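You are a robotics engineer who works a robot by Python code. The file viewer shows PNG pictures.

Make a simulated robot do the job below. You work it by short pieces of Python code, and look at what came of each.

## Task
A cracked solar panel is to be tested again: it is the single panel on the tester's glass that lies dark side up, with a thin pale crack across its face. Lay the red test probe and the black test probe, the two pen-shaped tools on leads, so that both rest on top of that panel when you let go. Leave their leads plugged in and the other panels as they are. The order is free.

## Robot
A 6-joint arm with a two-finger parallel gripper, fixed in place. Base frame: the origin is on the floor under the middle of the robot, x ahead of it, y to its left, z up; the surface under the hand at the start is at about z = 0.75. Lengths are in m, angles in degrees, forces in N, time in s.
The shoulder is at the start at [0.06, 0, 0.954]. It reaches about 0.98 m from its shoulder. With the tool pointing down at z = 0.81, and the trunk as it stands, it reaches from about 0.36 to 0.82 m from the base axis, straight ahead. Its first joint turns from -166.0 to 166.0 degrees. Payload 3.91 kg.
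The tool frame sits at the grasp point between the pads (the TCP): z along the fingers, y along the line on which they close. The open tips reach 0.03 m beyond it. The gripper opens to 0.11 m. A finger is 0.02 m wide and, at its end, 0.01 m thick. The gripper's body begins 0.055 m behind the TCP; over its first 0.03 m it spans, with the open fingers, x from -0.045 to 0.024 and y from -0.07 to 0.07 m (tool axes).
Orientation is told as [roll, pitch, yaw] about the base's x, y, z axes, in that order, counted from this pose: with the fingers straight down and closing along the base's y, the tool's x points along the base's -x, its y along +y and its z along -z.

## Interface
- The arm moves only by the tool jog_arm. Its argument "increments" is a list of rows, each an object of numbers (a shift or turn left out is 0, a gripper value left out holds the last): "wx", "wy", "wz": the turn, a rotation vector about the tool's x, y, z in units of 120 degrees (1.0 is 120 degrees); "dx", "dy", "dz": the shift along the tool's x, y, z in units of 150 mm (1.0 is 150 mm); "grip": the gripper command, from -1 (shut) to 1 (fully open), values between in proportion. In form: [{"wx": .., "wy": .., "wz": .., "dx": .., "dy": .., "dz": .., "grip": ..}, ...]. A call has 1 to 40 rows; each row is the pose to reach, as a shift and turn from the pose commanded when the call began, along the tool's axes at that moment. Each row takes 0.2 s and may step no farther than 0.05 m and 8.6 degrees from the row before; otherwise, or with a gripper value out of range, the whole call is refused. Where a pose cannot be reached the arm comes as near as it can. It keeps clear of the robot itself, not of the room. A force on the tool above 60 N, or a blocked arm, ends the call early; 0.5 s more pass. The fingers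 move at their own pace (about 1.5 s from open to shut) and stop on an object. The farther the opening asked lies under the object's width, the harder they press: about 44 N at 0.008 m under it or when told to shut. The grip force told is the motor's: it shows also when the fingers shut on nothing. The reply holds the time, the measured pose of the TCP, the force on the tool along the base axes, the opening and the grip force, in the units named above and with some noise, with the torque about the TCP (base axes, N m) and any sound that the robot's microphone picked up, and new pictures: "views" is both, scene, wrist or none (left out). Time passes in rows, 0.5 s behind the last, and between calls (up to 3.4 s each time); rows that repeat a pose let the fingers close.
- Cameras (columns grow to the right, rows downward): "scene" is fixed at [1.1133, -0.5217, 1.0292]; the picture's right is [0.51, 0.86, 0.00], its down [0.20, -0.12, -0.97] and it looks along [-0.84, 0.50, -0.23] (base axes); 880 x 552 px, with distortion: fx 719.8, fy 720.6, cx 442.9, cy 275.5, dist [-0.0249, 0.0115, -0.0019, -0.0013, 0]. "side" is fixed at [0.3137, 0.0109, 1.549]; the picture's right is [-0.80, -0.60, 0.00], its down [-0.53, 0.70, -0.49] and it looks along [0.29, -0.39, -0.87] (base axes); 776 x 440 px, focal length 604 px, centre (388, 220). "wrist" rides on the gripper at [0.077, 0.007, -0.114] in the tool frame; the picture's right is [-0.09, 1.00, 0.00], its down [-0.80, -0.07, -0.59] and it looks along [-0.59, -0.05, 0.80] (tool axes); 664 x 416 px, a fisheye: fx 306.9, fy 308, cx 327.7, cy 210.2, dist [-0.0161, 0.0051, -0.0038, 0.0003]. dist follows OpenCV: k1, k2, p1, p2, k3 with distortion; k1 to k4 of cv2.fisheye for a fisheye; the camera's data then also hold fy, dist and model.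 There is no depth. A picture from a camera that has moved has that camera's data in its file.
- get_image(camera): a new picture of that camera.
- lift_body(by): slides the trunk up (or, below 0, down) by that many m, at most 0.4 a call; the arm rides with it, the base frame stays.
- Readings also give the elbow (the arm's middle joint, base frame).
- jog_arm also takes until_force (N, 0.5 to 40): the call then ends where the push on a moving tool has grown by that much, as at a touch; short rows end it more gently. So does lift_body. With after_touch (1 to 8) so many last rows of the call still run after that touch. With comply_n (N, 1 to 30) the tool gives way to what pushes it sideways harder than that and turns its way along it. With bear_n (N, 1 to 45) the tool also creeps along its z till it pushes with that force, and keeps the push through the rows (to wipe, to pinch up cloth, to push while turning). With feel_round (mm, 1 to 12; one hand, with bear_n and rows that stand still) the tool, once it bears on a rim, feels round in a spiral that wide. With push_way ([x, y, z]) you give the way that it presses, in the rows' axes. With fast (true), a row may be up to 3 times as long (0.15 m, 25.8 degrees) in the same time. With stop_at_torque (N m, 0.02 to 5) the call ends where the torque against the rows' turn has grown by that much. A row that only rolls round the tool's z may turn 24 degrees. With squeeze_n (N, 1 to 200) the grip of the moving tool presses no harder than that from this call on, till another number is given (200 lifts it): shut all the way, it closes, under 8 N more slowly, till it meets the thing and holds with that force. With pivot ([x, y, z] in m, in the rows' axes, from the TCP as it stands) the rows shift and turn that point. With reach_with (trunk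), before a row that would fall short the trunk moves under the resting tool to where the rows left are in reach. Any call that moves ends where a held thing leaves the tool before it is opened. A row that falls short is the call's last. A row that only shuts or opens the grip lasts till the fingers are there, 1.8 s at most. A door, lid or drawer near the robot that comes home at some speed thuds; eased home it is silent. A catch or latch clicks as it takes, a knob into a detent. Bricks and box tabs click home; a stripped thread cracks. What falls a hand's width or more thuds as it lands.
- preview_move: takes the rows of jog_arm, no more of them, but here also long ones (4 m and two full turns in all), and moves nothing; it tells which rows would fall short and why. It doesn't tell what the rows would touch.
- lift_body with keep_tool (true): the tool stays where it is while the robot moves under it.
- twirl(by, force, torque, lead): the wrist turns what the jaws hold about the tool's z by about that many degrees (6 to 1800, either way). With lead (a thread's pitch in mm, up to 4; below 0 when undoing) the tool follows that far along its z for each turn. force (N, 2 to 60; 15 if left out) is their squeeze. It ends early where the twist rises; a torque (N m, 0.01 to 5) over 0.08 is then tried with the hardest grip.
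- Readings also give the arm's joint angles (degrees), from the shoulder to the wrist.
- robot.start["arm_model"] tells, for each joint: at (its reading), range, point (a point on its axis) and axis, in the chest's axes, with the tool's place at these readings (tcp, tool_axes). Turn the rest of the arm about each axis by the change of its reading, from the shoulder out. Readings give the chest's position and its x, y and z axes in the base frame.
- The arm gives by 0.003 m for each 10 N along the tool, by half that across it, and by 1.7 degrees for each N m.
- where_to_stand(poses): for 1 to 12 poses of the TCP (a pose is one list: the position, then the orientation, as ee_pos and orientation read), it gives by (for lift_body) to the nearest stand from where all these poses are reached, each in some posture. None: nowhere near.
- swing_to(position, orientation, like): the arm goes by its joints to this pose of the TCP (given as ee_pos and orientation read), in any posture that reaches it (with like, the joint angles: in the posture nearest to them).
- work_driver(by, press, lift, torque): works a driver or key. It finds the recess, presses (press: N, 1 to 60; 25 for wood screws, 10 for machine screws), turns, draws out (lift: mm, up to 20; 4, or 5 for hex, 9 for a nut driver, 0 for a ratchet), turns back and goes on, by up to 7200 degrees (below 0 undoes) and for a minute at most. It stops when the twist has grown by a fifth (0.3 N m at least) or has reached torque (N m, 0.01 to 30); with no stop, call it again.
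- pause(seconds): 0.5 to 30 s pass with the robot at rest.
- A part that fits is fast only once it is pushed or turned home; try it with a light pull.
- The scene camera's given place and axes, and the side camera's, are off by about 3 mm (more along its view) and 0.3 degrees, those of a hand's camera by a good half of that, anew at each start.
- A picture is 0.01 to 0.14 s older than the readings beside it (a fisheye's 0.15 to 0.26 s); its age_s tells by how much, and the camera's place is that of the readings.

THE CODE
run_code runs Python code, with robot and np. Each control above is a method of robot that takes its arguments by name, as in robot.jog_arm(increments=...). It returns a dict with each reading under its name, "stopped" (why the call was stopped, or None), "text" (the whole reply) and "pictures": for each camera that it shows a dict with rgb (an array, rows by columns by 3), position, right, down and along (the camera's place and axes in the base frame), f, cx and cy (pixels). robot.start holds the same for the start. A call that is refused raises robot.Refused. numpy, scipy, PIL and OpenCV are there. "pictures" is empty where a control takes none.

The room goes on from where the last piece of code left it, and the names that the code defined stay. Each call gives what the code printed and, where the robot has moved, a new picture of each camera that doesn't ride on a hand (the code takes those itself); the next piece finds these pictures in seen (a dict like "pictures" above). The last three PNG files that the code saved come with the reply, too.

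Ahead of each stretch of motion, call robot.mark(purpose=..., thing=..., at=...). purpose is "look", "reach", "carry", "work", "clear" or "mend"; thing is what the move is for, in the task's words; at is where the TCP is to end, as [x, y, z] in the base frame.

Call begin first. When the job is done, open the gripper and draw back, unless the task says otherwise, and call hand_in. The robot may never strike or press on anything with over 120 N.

Request:
begin()

```text
The code runs in /workdir/runs/start0.
t: 0.0
ee_pos: [0.5375, -0.0259, 0.9822]
orientation: [0.0, 0.0, 0.0]
contact_force: [0.0, 0.4, 0.0]
torque: [-0.02, -0.01, 0.0]
grip_width: 0.1099
gripper_force: 0.0
joint angles: [3.2, 14.3, 0.0, 104.4, 0.0, 61.3, -3.2]
elbow: [0.1958, -0.01, 1.3308]
trunk travel left (down, up): [-0.379, 0.231]
chest position: [0.0, 0.0007, 0.9543]
chest axes: [[1.0, -0.0002, -0.0001], [0.0002, 1.0, 0.0], [0.0001, 0.0, 1.0]]
at 0 s; pictures: scene, side
```

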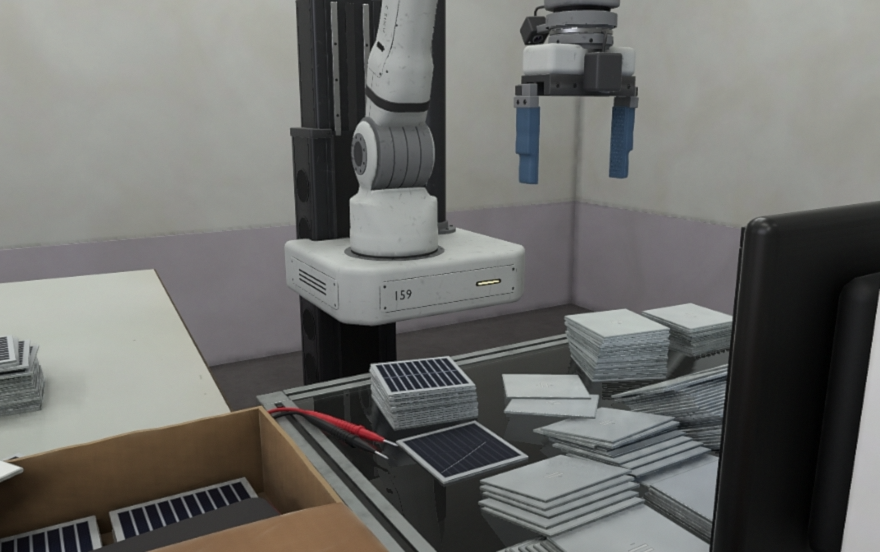

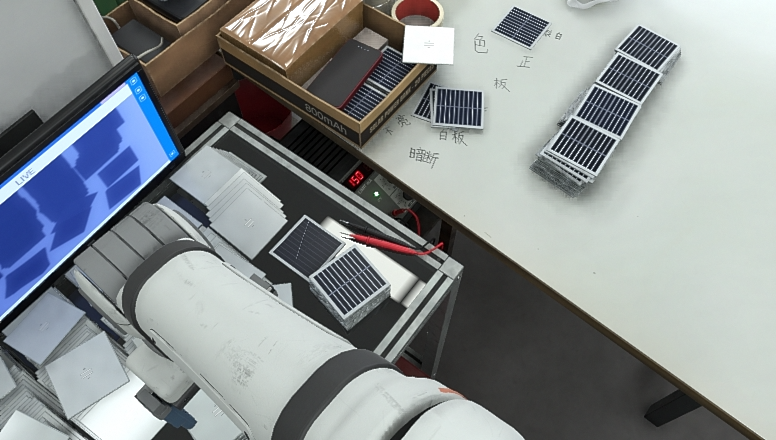

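```python
from PIL import Image
import cv2
print(robot.start.keys())
print(robot.start['arm_model'])
P={}
for c in ['scene','side','wrist']:
    r=robot.get_image(camera=c)
    P[c]=r['pictures'][c]
    print(c,{k:v for k,v in P[c].items() if k!='rgb'})
def crop(p,box,s,name):
    im=Image.fromarray(p['rgb']).crop(box); im=im.resize((im.width*s,im.height*s),Image.BICUBIC); im.save(name)
crop(P['scene'],(240,340,560,500),4,'a.png')
crop(P['side'],(250,170,480,340),5,'b.png')
crop(P['wrist'],(0,0,664,416),2,'c.png')
```

```text
dict_keys(['stopped', 'text', 't', 'ee_pos', 'orientation', 'contact_force', 'torque', 'grip_width', 'gripper_force', 'joint angles', 'elbow', 'trunk travel left (down, up)', 'chest position', 'chest axes', 'pictures', 'arm_model'])
{'at': [3.25, 14.31, 0.0, 104.44, 0.0, 61.26, -3.24], 'range': [[-164.0, 164.0], [-84.0, 118.0], [0.0, 0.0], [2.0, 147.0], [-164.0, 164.0], [-115.0, 115.0], [-172.0, 172.0]], 'point': [[0.0599, 0.0, -0.1598], [0.0599, 0.0, 0.0002], [0.0895, -0.0017, 0.1164], [0.1951, -0.0077, 0.3784], [0.3169, -0.0146, 0.3546], [0.5372, -0.0271, 0.2337], [0.5372, -0.0271, 0.1637]], 'axis': [[0.0001, 0.0, -1.0], [0.0567, 0.9984, 0.0], [0.0, 0.0, 0.0], [0.0567, 0.9984, 0.0], [0.8754, -0.0497, -0.4808], [0.0567, 0.9984, 0.0], [0.0001, 0.0, -1.0]], 'slides': [False, False, False, False, False, False, False], 'tcp': [0.5372, -0.0271, 0.0287], 'tool_axes': [[-1.0, 0.0001, -0.0001], [0.0001, 1.0, 0.0], [0.0001, 0.0, -1.0]]}
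scene {'position': array([ 1.1133, -0.5217,  1.0292]), 'right': array([0.5119, 0.8591, 0.    ]), 'down': array([ 0.1977, -0.1178, -0.9731]), 'along': array([-0.836 ,  0.4981, -0.2302]), 'f': 719.8, 'cx': 442.9, 'cy': 275.5, 'fy': 720.6, 'dist': array([-0.0249,  0.0115, -0.0019, -0.0013,  0.    ]), 'model': 'radial', 'age_s': 0.035}
side {'position': array([0.3137, 0.0109, 1.549 ]), 'right': array([-0.7971, -0.6038,  0.    ]), 'down': array([-0.5273,  0.6962, -0.4871]), 'along': array([ 0.2941, -0.3883, -0.8733]), 'f': 604.4, 'cx': 388.0, 'cy': 220.0, 'age_s': 0.051}
wrist {'position': array([ 0.4607, -0.0206,  1.0964]), 'right': array([ 9.000e-02,  9.959e-01, -2.000e-04]), 'down': array([ 0.8002, -0.0722,  0.5953]), 'along': array([ 0.5928, -0.0538, -0.8036]), 'f': 306.9, 'cx': 327.7, 'cy': 210.2, 'fy': 308.0, 'dist': array([-0.0161,  0.0051, -0.0038,  0.0003]), 'model': 'fisheye', 'age_s': 0.183}
at 0 s; pictures: a.png, b.png, c.png
```

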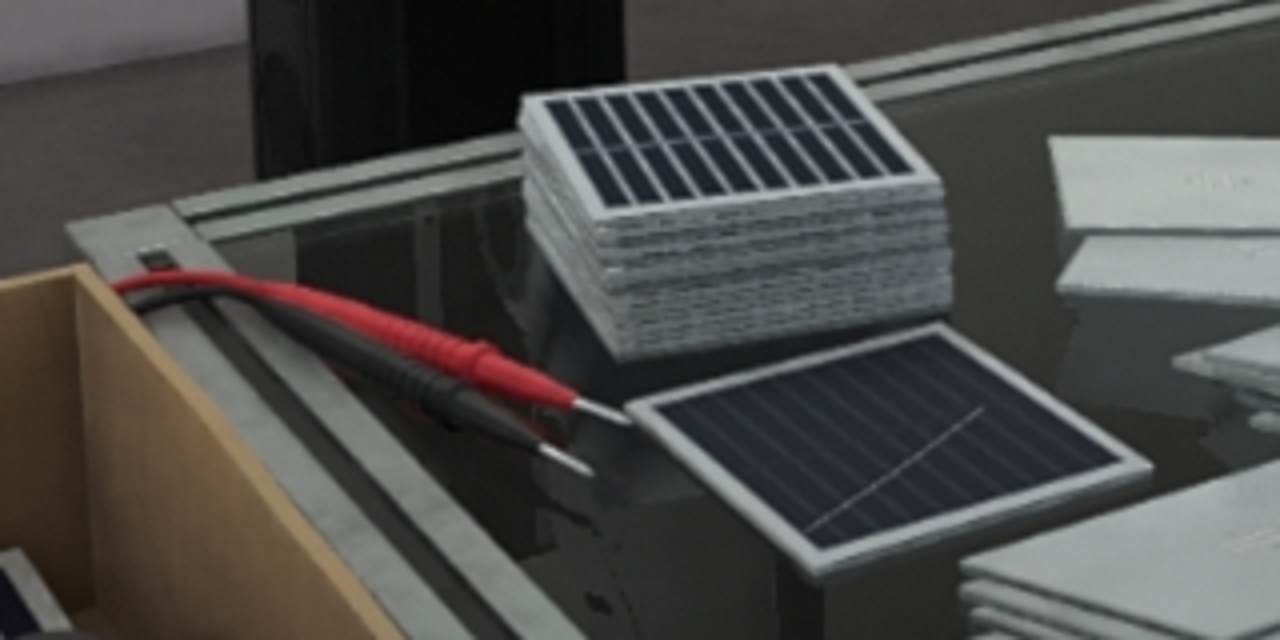

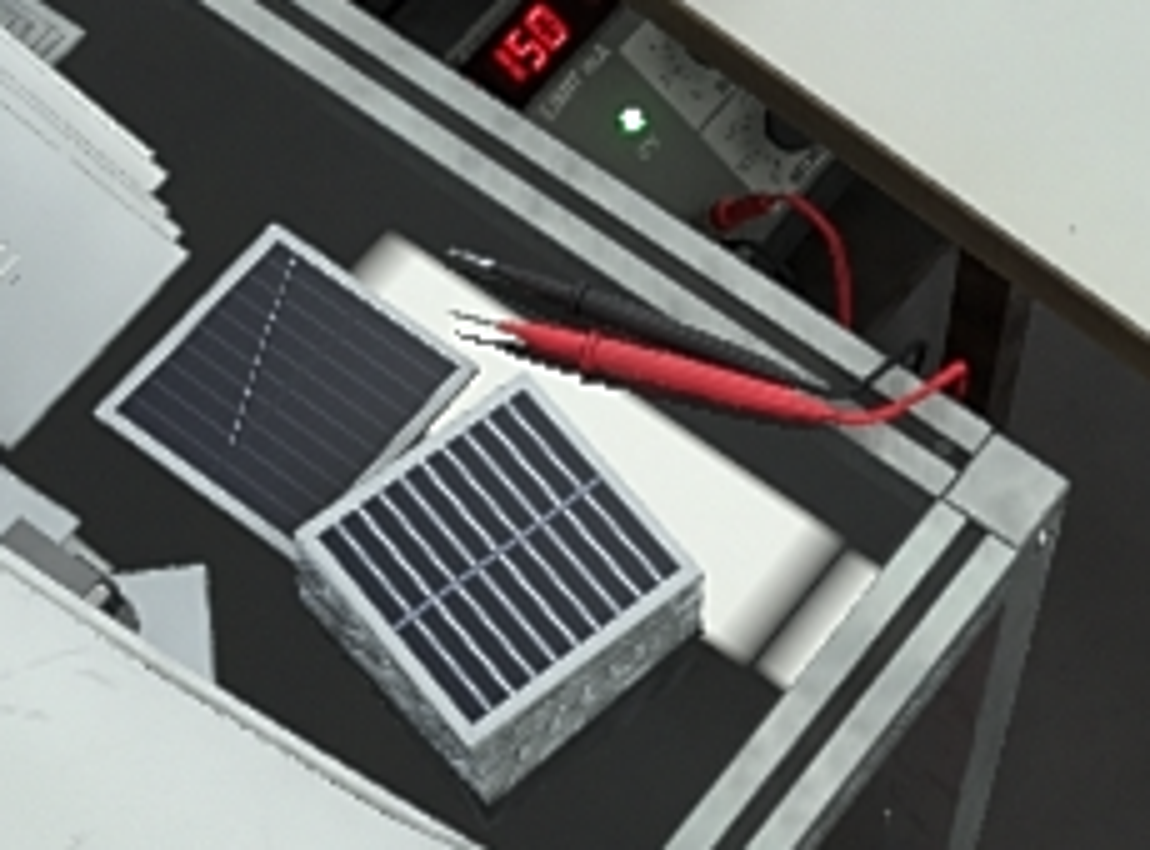

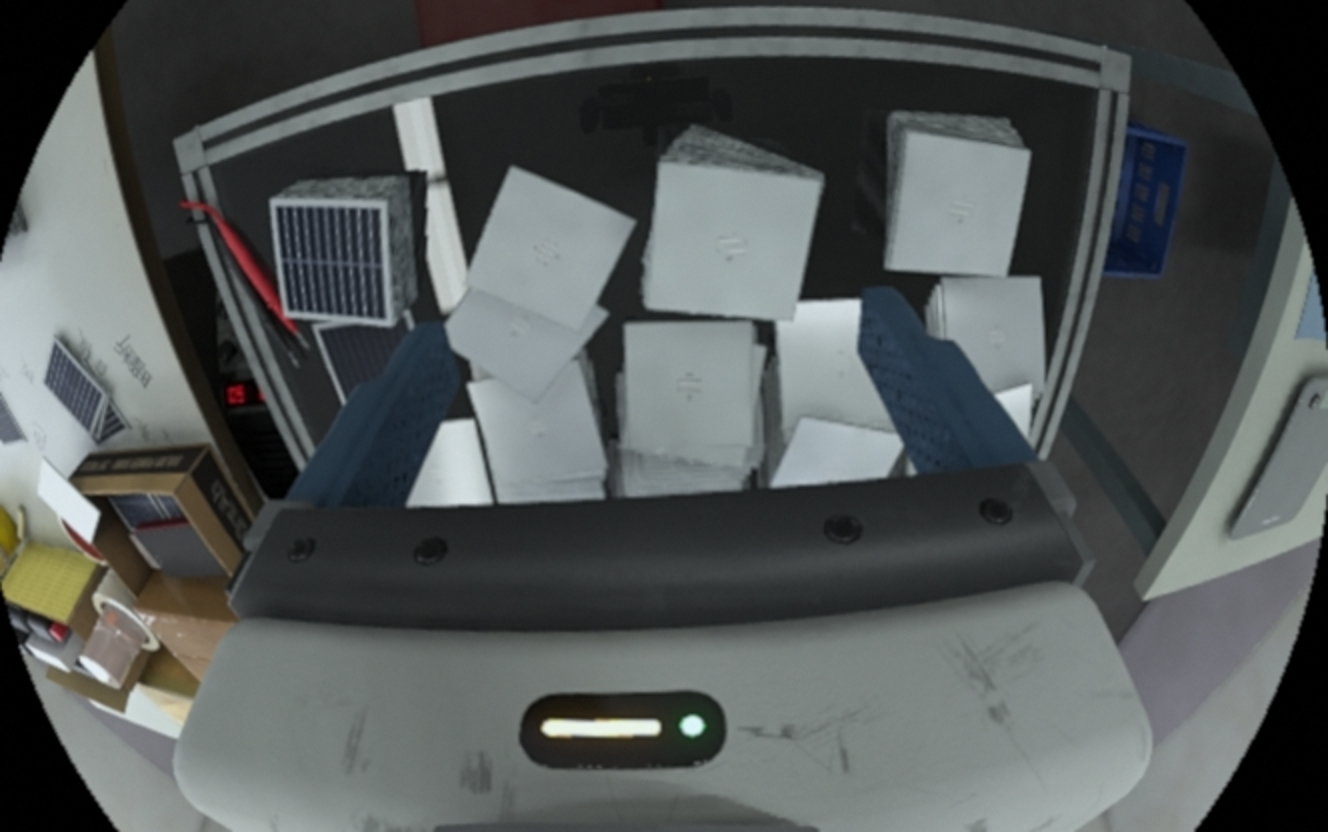

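```python
def K(p): return np.array([[p['f'],0,p['cx']],[0,p.get('fy',p['f']),p['cy']],[0,0,1.]])
def Rm(p): return np.array([p['right'],p['down'],p['along']]).T
def ray(p,uv):
    pt=np.array(uv,float).reshape(1,1,2)
    if p.get('model')=='fisheye': n=cv2.fisheye.undistortPoints(pt,K(p),np.array(p['dist'],float))
    elif p.get('model')=='radial': n=cv2.undistortPoints(pt,K(p),np.array(p['dist'],float))
    else: n=cv2.undistortPoints(pt,K(p),np.zeros(5))
    d=Rm(p)@np.array([n[0,0,0],n[0,0,1],1.]); return np.array(p['position']),d/np.linalg.norm(d)
def proj(p,X):
    X=np.atleast_2d(np.array(X,float)); c=((X-p['position'])@Rm(p)).reshape(-1,1,3)
    if p.get('model')=='fisheye': u,_=cv2.fisheye.projectPoints(c,np.zeros(3),np.zeros(3),K(p),np.array(p['dist'],float))
    else: u,_=cv2.projectPoints(c,np.zeros(3),np.zeros(3),K(p),np.array(p.get('dist',np.zeros(5)),float))
    return u.reshape(-1,2)
def onz(p,uv,z):
    o,d=ray(p,uv); return o+d*(z-o[2])/d[2]
def tri(obs):
    A=np.zeros((3,3));b=np.zeros(3);rs=[ray(p,uv) for p,uv in obs]
    for o,d in rs:
        M=np.eye(3)-np.outer(d,d);A+=M;b+=M@o
    X=np.linalg.solve(A,b)
    return X,[round(1000*np.linalg.norm(np.cross(X-o,d)),1) for o,d in rs]
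np.set_printoptions(precision=4,suppress=True)
def un(box,s): return lambda x,y:(box[0]+(x+.5)/s-.5,box[1]+(y+.5)/s-.5)
A=un((240,340),4);B=un((250,170),5);C=un((0,0),2)
S,D,W=P['scene'],P['side'],P['wrist']
pts={'pan near-right':[(S,A(624,405)),(D,B(479,368)),(W,C(313,326))],
'pan far-right':[(S,A(817,570)),(D,B(274,224))],
'pan far-left':[(S,A(1153,463)),(D,B(95,412))],
'pan near-left':[(S,A(938,323)),(W,C(408,311))],
'stack nr':[(S,A(522,97)),(D,B(702,570)),(W,C(272,198))],
'stack fr':[(S,A(596,220)),(D,B(524,373)),(W,C(284,316))],
'stack fl':[(S,A(940,178)),(D,B(295,535)),(W,C(390,324))],
'stack nl':[(S,A(836,65)),(D,B(472,745)),(W,C(387,200))],
'red tip':[(S,A(632,422)),(D,B(452,314))],
'red nose':[(S,A(577,402)),(D,B(502,326)),(W,C(297,334))],
'red collar':[(S,A(478,362)),(D,B(592,350))],
'red tail':[(S,A(295,293)),(D,B(825,411)),(W,C(220,224))],
'blk tip':[(S,A(593,473)),(D,B(447,251))],
'blk nose':[(S,A(541,448)),(D,B(492,264))],
'blk collar':[(S,A(445,402)),(D,B(582,297))],
'frame corner':[(S,A(67,224)),(D,B(1069,484)),(W,C(174,141))],
}
for k,v in pts.items(): print(k,*tri(v))
```

```text
pan near-right [ 0.6097 -0.2723  0.7538] [np.float64(3.6), np.float64(2.1), np.float64(2.0)]
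pan far-right [ 0.6901 -0.2719  0.7529] [np.float64(2.8), np.float64(2.8)]
pan far-left [ 0.6901 -0.1924  0.7536] [np.float64(2.6), np.float64(2.6)]
pan near-left [ 0.6117 -0.1938  0.7544] [np.float64(3.2), np.float64(3.2)]
stack nr [ 0.5094 -0.2482  0.7864] [np.float64(3.8), np.float64(2.5), np.float64(1.3)]
stack fr [ 0.5858 -0.2671  0.7865] [np.float64(4.4), np.float64(1.7), np.float64(2.9)]
stack fl [ 0.6045 -0.1909  0.7864] [np.float64(4.9), np.float64(0.9), np.float64(4.0)]
stack nl [ 0.5282 -0.1719  0.7863] [np.float64(4.8), np.float64(2.5), np.float64(2.4)]
red tip [ 0.6257 -0.2783  0.7576] [np.float64(3.3), np.float64(3.3)]
red nose [ 0.6116 -0.2849  0.7586] [np.float64(4.3), np.float64(2.7), np.float64(2.1)]
red collar [ 0.5848 -0.2939  0.7581] [np.float64(2.9), np.float64(2.9)]
red tail [ 0.5203 -0.3171  0.7576] [np.float64(9.3), np.float64(5.7), np.float64(4.0)]
blk tip [ 0.6406 -0.2944  0.757 ] [np.float64(3.0), np.float64(3.0)]
blk nose [ 0.6267 -0.299   0.7575] [np.float64(2.8), np.float64(2.8)]
blk collar [ 0.598  -0.3069  0.7575] [np.float64(2.3), np.float64(2.3)]
frame corner [ 0.4505 -0.3447  0.7533] [np.float64(4.2), np.float64(3.4), np.float64(1.5)]
at 0 s; pictures: none, as the robot has not moved
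```

```python
from PIL import ImageDraw
def topview(p,z,name,xr=(0.42,0.76),yr=(-0.44,-0.12),s=3000,marks=[],gain=1.0,grid=True):
    # picture: up = +x, left = +y
    H=int((xr[1]-xr[0])*s);Wd=int((yr[1]-yr[0])*s)
    xs=xr[1]-(np.arange(H)+.5)/s; ys=yr[1]-(np.arange(Wd)+.5)/s
    X,Y=np.meshgrid(xs,ys,indexing='ij')
    uv=proj(p,np.stack([X.ravel(),Y.ravel(),np.full(X.size,z)],1)).reshape(H,Wd,2).astype(np.float32)
    im=cv2.remap(p['rgb'],uv[...,0],uv[...,1],cv2.INTER_CUBIC)
    im=(255*(im/255.)**(1/gain)).astype(np.uint8)
    im=Image.fromarray(im);d=ImageDraw.Draw(im,'RGBA')
    if grid:
      for x in np.arange(np.ceil(xr[0]*50)/50,xr[1],0.02):
        r=(xr[1]-x)*s; d.line([(0,r),(Wd,r)],fill=(0,255,255,60)); d.text((2,r),'%.2f'%x,fill=(255,255,0,255))
      for y in np.arange(np.ceil(yr[0]*50)/50,yr[1],0.02):
        c=(yr[1]-y)*s; d.line([(c,0),(c,H)],fill=(0,255,255,60)); d.text((c,2),'%.2f'%y,fill=(255,255,0,255))
    for m in marks:
        q=[((yr[1]-a[1])*s,(xr[1]-a[0])*s) for a in m]
        d.line(q,fill=(0,255,0,255),width=1)
    im.save(name)
topview(D,0.756,'a.png',gain=1.5)
topview(W,0.756,'b.png',gain=1.5)
topview(S,0.756,'c.png',gain=1.5)
```

```text
at 0 s; pictures: a.png, b.png, c.png
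```

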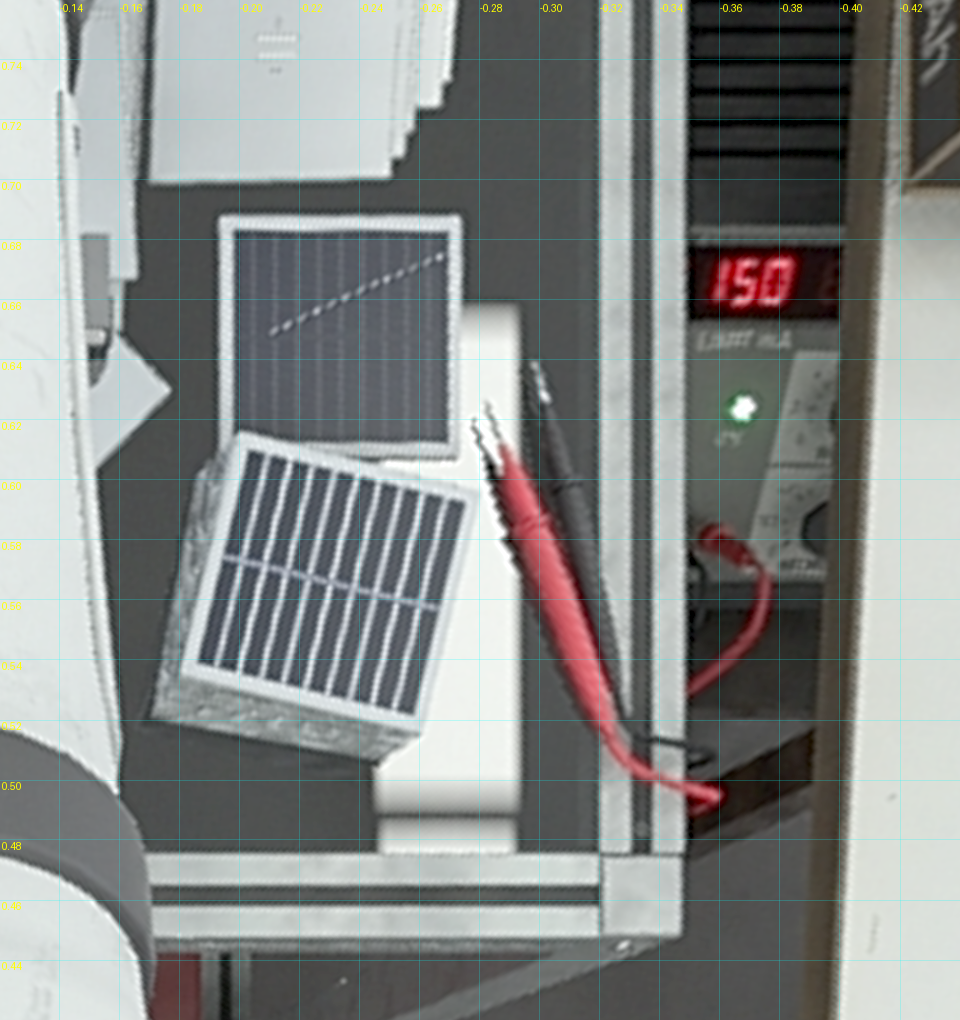

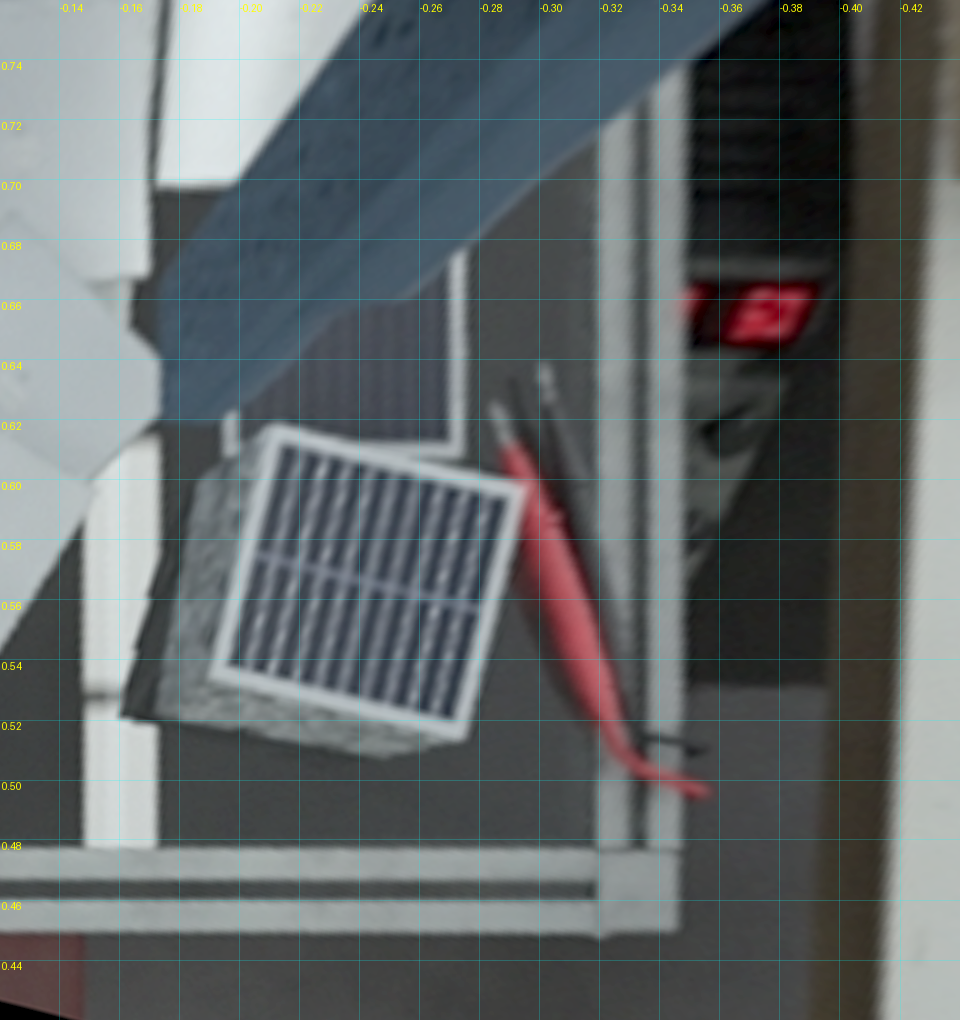

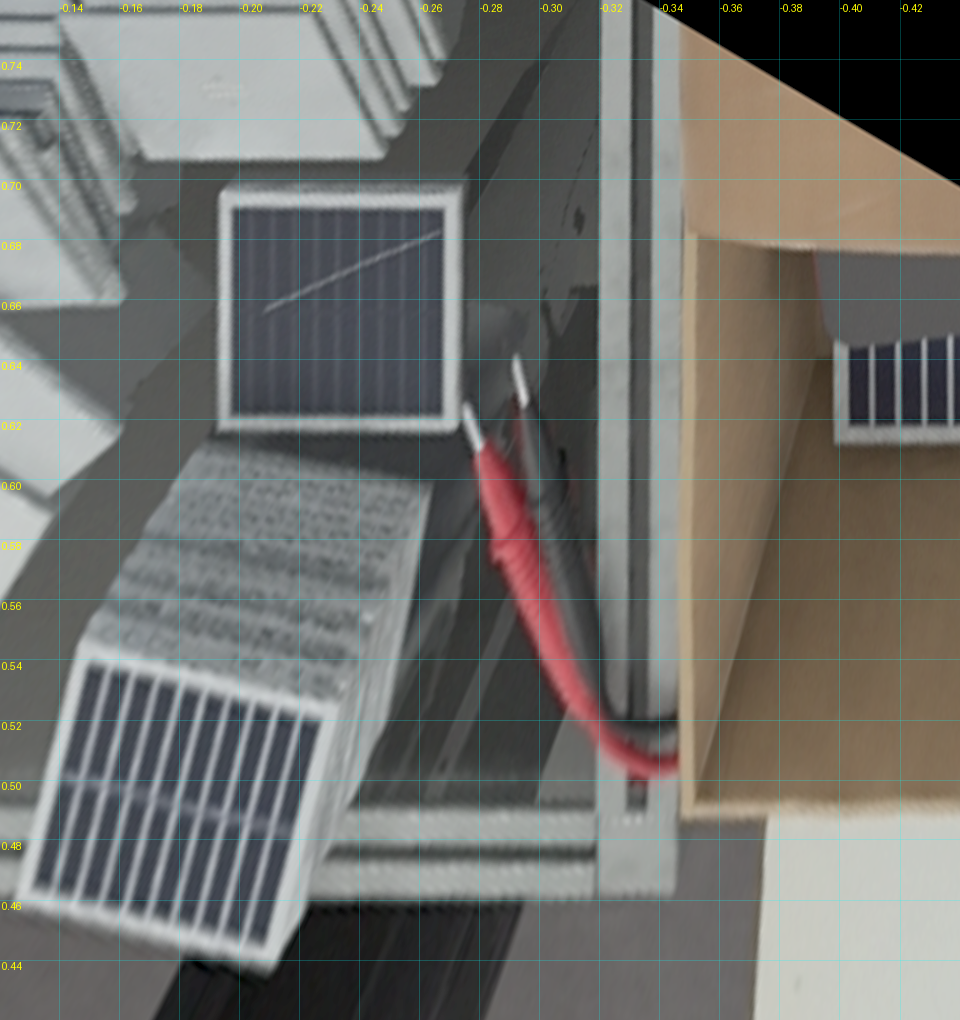

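```python
from scipy.spatial.transform import Rotation as Rot
from scipy.interpolate import CubicSpline, PchipInterpolator
print('monitor',tri([(S,(750,218)),(D,(135,57))]))
print('box',tri([(S,(260,406)),(D,(360,123)),(W,C(207,447))]))
R0=np.diag([-1.,1,-1])
def Rof(rpy): return Rot.from_euler('xyz',rpy,degrees=True).as_matrix()@R0
cmd={'p':np.array(robot.start['ee_pos'],float),'rpy':np.array([0,0,0.]),'w':0.11}
def gv(w): return float(np.clip(2*w/0.11-1,-1,1))
def rows_of(poses):
    Rc=Rof(cmd['rpy']);out=[]
    for p,rpy,w in poses:
        d=Rc.T@(np.array(p)-cmd['p'])/0.15; rv=Rot.from_matrix(Rc.T@Rof(rpy)).as_rotvec(degrees=True)/120
        r=dict(dx=d[0],dy=d[1],dz=d[2],wx=rv[0],wy=rv[1],wz=rv[2]); r={k:float(v) for k,v in r.items()}
        if w is not None: r['grip']=gv(w)
        out.append(r)
    return out
from math import comb
def bez(ctrl,rpy,n,w=None):
    ctrl=np.array([cmd['p']]+list(ctrl),float);m=len(ctrl)-1
    t=np.linspace(0,1,400);Bz=sum(comb(m,i)*((1-t)**(m-i)*t**i)[:,None]*ctrl[i] for i in range(m+1))
    L=np.r_[0,np.cumsum(np.linalg.norm(np.diff(Bz,axis=0),axis=1))];L/=L[-1]
    out=[]
    for k in range(1,n+1):
        s=0.5-0.5*np.cos(np.pi*k/n)
        out.append((np.array([np.interp(s,L,Bz[:,j]) for j in range(3)]),cmd['rpy']+(np.array(rpy)-cmd['rpy'])*s,w))
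    return out
def run(poses,**kw):
    r=robot.jog_arm(increments=rows_of(poses),**kw)
    if r['stopped']: cmd['p']=np.array(r['ee_pos'],float);cmd['rpy']=np.array(r['orientation'],float)
    else: cmd['p']=np.array(poses[-1][0],float);cmd['rpy']=np.array(poses[-1][1],float)
    print(r['text']);return r
path=bez([(0.56,-0.25,0.97),(0.567,-0.309,0.92),(0.567,-0.309,0.83)],(0,0,18),13,0.046)
print(robot.preview_move(increments=rows_of(path))['text'])
print(robot.where_to_stand(poses=[[0.567,-0.309,0.783,0,0,18],[0.648,-0.234,0.785,0,0,60]])['text'])
crop(P['scene'],(490,60,660,200),6,'a.png')
crop(P['scene'],(245,380,405,470),8,'b.png')
```

```text
monitor (array([ 0.9066, -0.237 ,  0.979 ]), [np.float64(1.2), np.float64(1.2)])
box (array([ 0.6749, -0.3976,  0.8267]), [np.float64(9.9), np.float64(20.5), np.float64(26.3)])
every row is in reach
by: 0.0
at 0 s; pictures: scene, side, a.png, b.png
```

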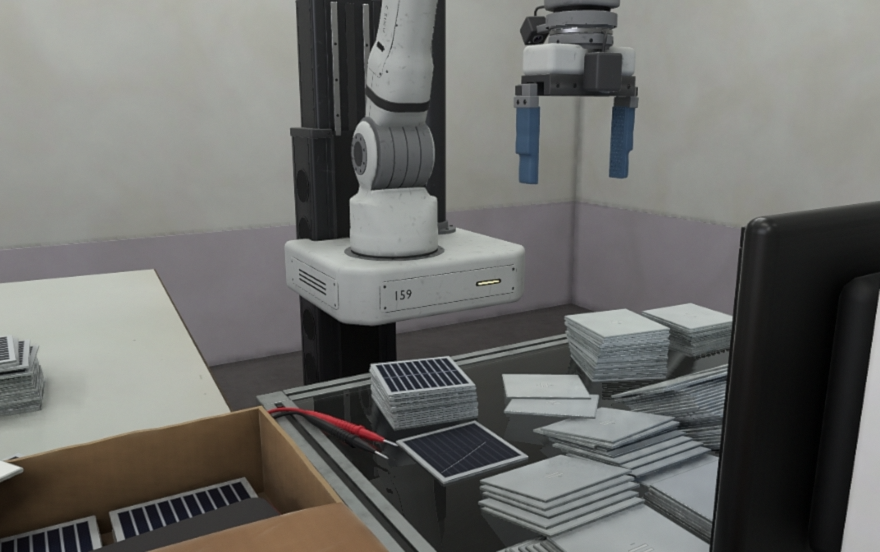

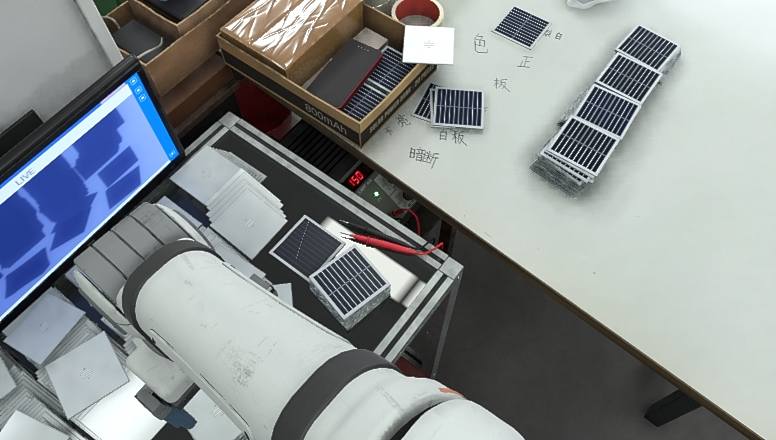

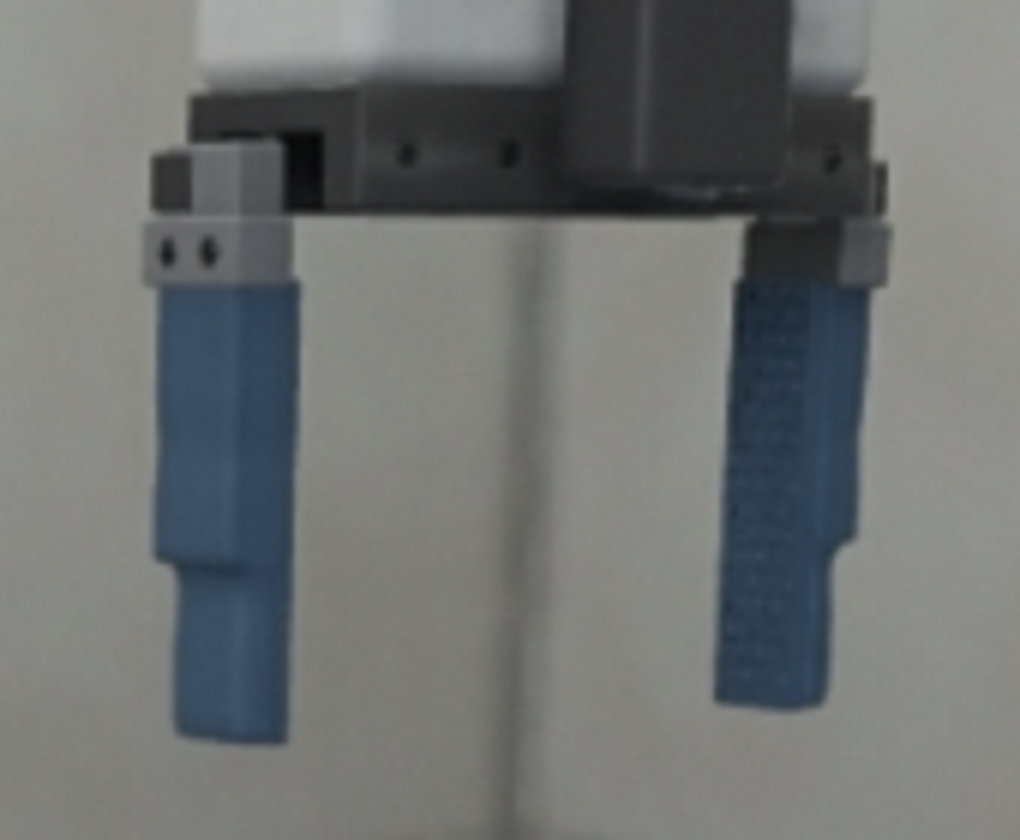

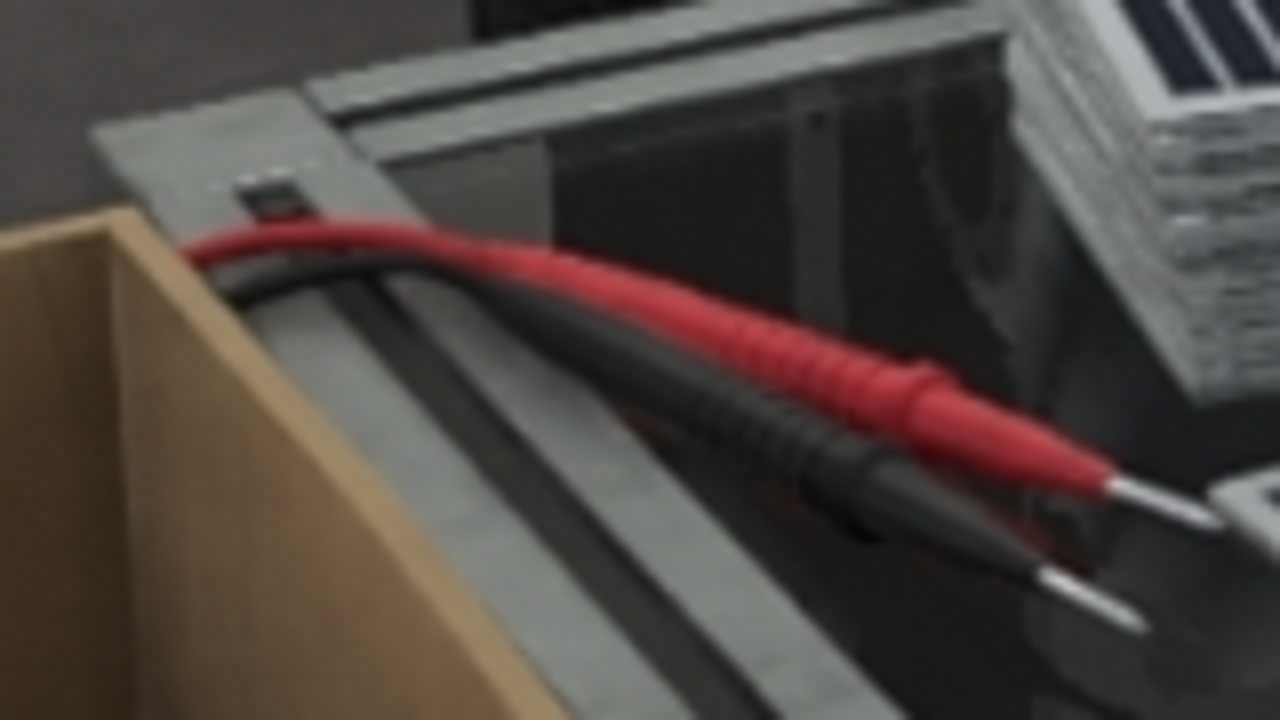

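```python
robot.mark(purpose='reach',thing='red test probe and black test probe',at=[0.567,-0.309,0.782])
r=run(path)
W1=robot.get_image(camera='wrist')['pictures']['wrist']
crop(W1,(0,0,664,416),2,'a.png')
topview(W1,0.757,'b.png',xr=(0.48,0.70),yr=(-0.40,-0.18),s=5000,gain=1.6)
```

```text
t: 3.2
ee_pos: [0.5682, -0.31, 0.8322]
orientation: [0.0, -0.3, 18.0]
contact_force: [-0.4, 0.5, -0.2]
torque: [0.02, 0.02, 0.0]
grip_width: 0.0455
gripper_force: 0.1
joint angles: [31.3, 39.3, 0.0, 89.6, 0.2, 51.0, -49.5]
elbow: [0.3005, -0.148, 1.2379]
joints allow a turn about the tool's z of: [220.0, -120.0]
trunk travel left (down, up): [-0.379, 0.231]
chest position: [0.0001, 0.0007, 0.9543]
chest axes: [[1.0, -0.0002, -0.0002], [0.0002, 1.0, 0.0], [0.0002, 0.0, 1.0]]
at 3 s; pictures: scene, side, a.png, b.png
```

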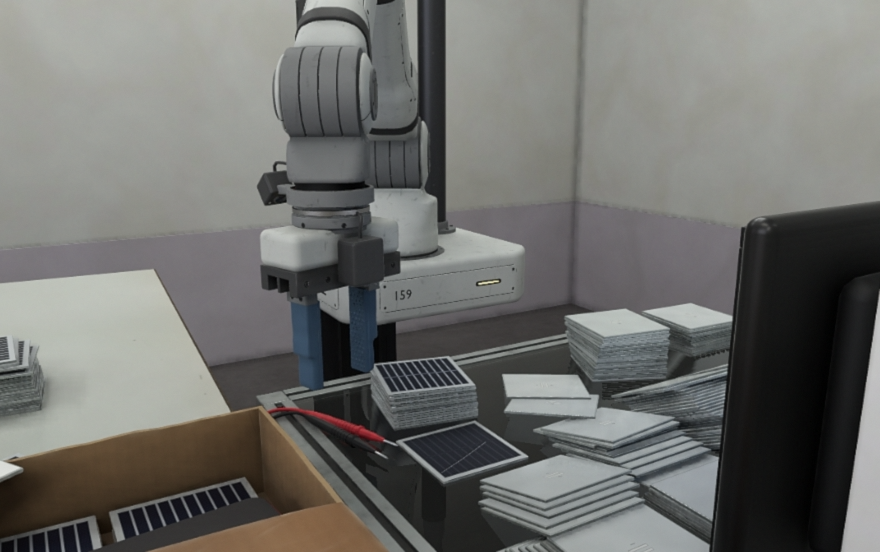

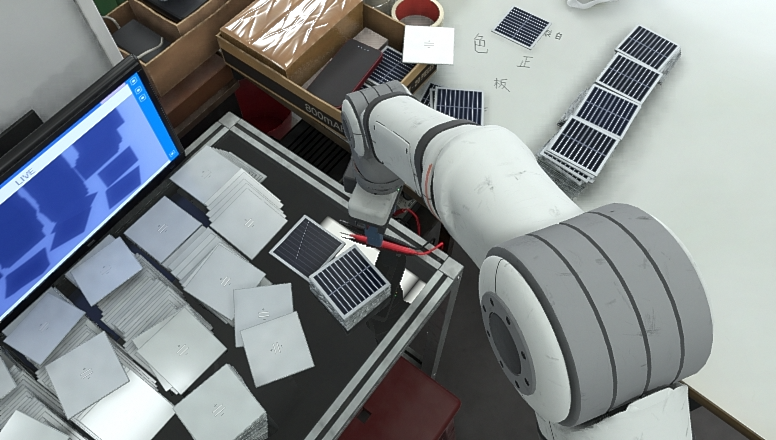

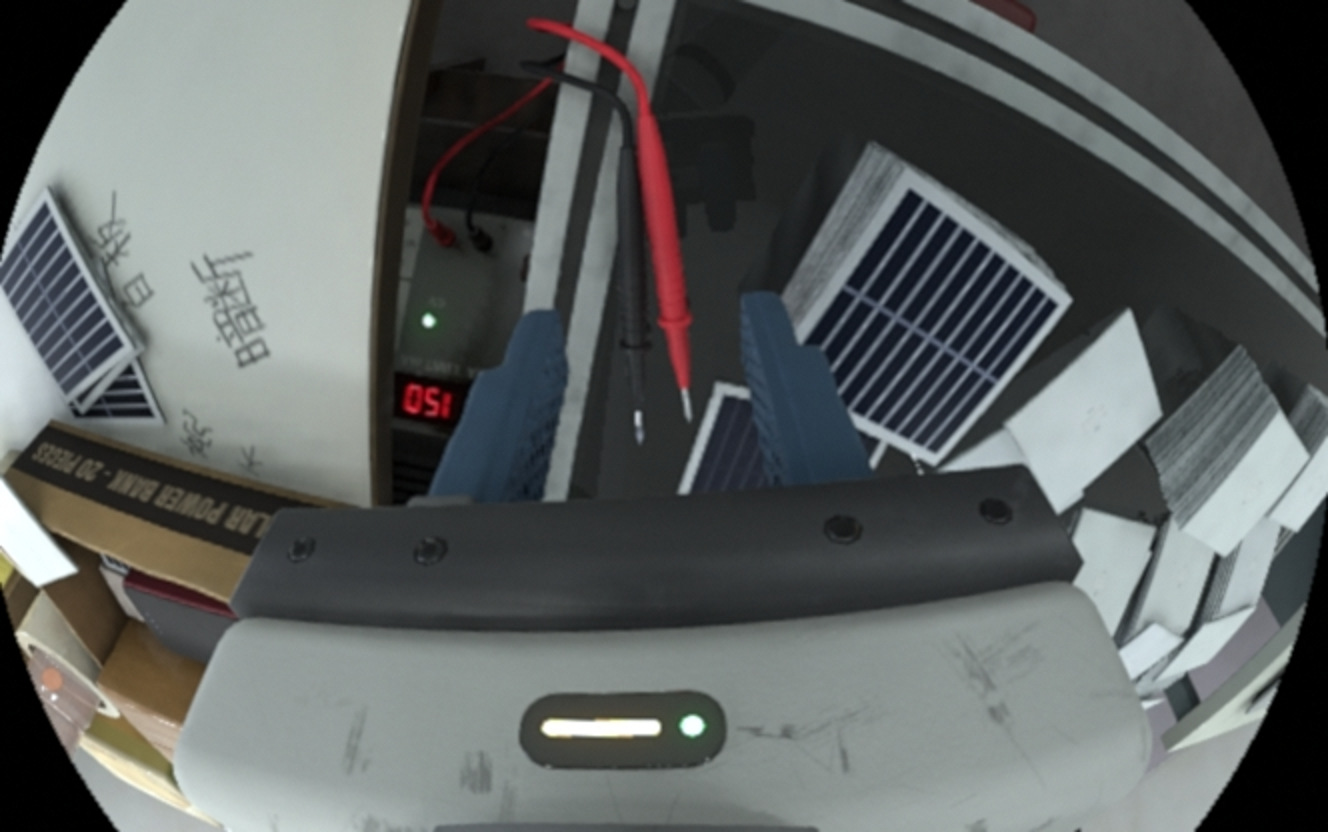

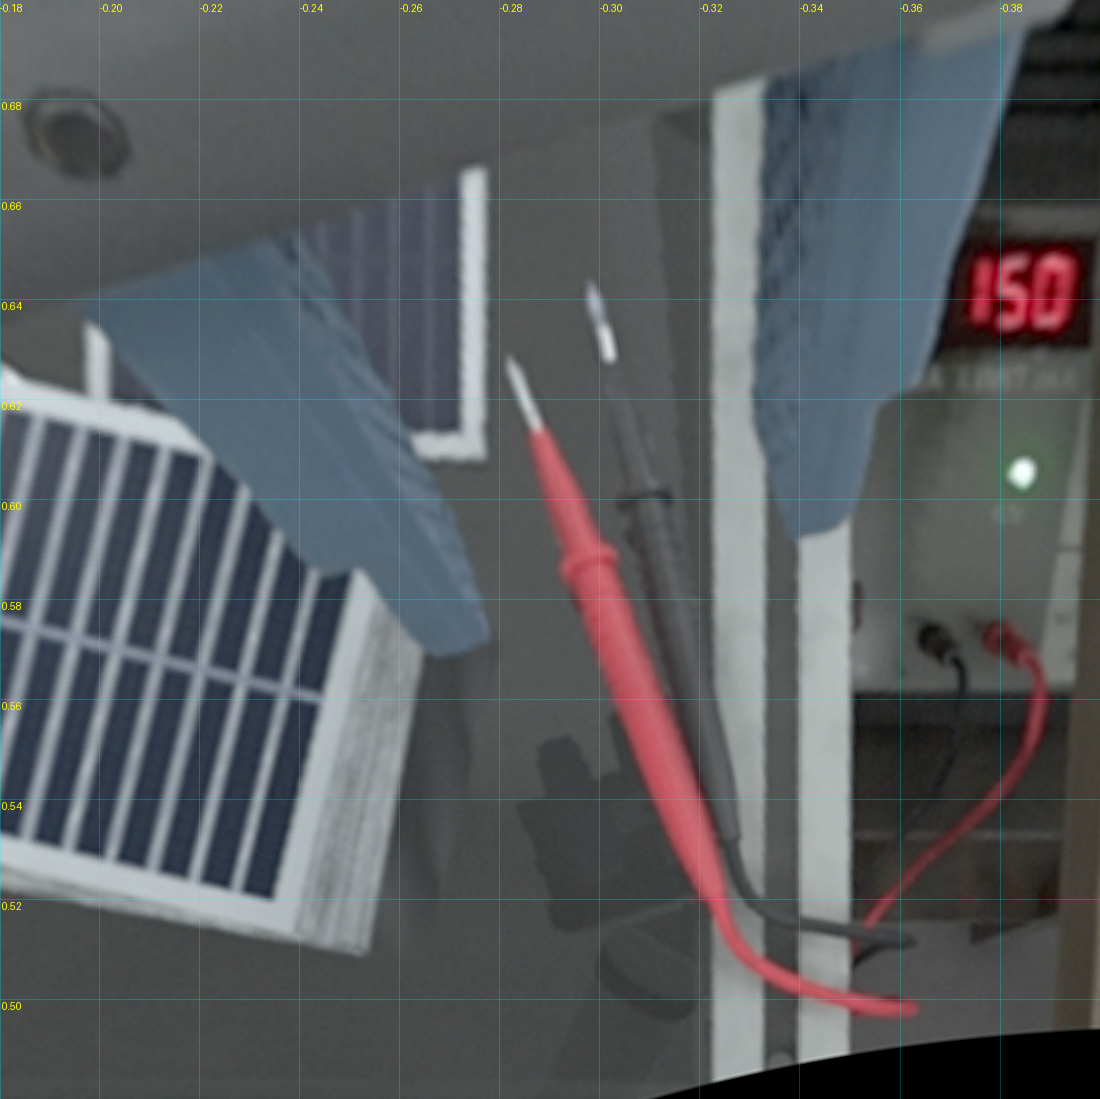

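```python
def avg(cam,n=8):
    rs=[robot.get_image(camera=cam) for _ in range(n)]
    ps=[r['pictures'][cam] for r in rs]
    p=dict(ps[0]);p['rgb']=np.mean([q['rgb'].astype(float) for q in ps],0).round().astype(np.uint8)
    for k in ['position','right','down','along']: p[k]=np.mean([q[k] for q in ps],0)
    return p,rs
W1,rs=avg('wrist');print(rs[-1]['text']);print([r['pictures']['wrist']['position'] for r in rs])
S1,_=avg('scene');D1,_=avg('side')
def cropg(p,box,s,name,g=1.6):
    im=Image.fromarray((255*(p['rgb']/255.)**(1/g)).astype(np.uint8)).crop(box); im.resize((im.width*s,im.height*s),Image.BICUBIC).save(name)
cropg(W1,(190,0,430,240),5,'a.png')
cropg(S1,(245,330,425,470),7,'b.png')
cropg(D1,(320,170,470,290),8,'c.png')
```

```text
taken
[array([ 0.4935, -0.3261,  0.9459]), array([ 0.4935, -0.3261,  0.9459]), array([ 0.4935, -0.3261,  0.9459]), array([ 0.4935, -0.3261,  0.9459]), array([ 0.4935, -0.3261,  0.9459]), array([ 0.4935, -0.3261,  0.9459]), array([ 0.4935, -0.3261,  0.9459]), array([ 0.4935, -0.3261,  0.9459])]
at 3 s; pictures: a.png, b.png, c.png
```

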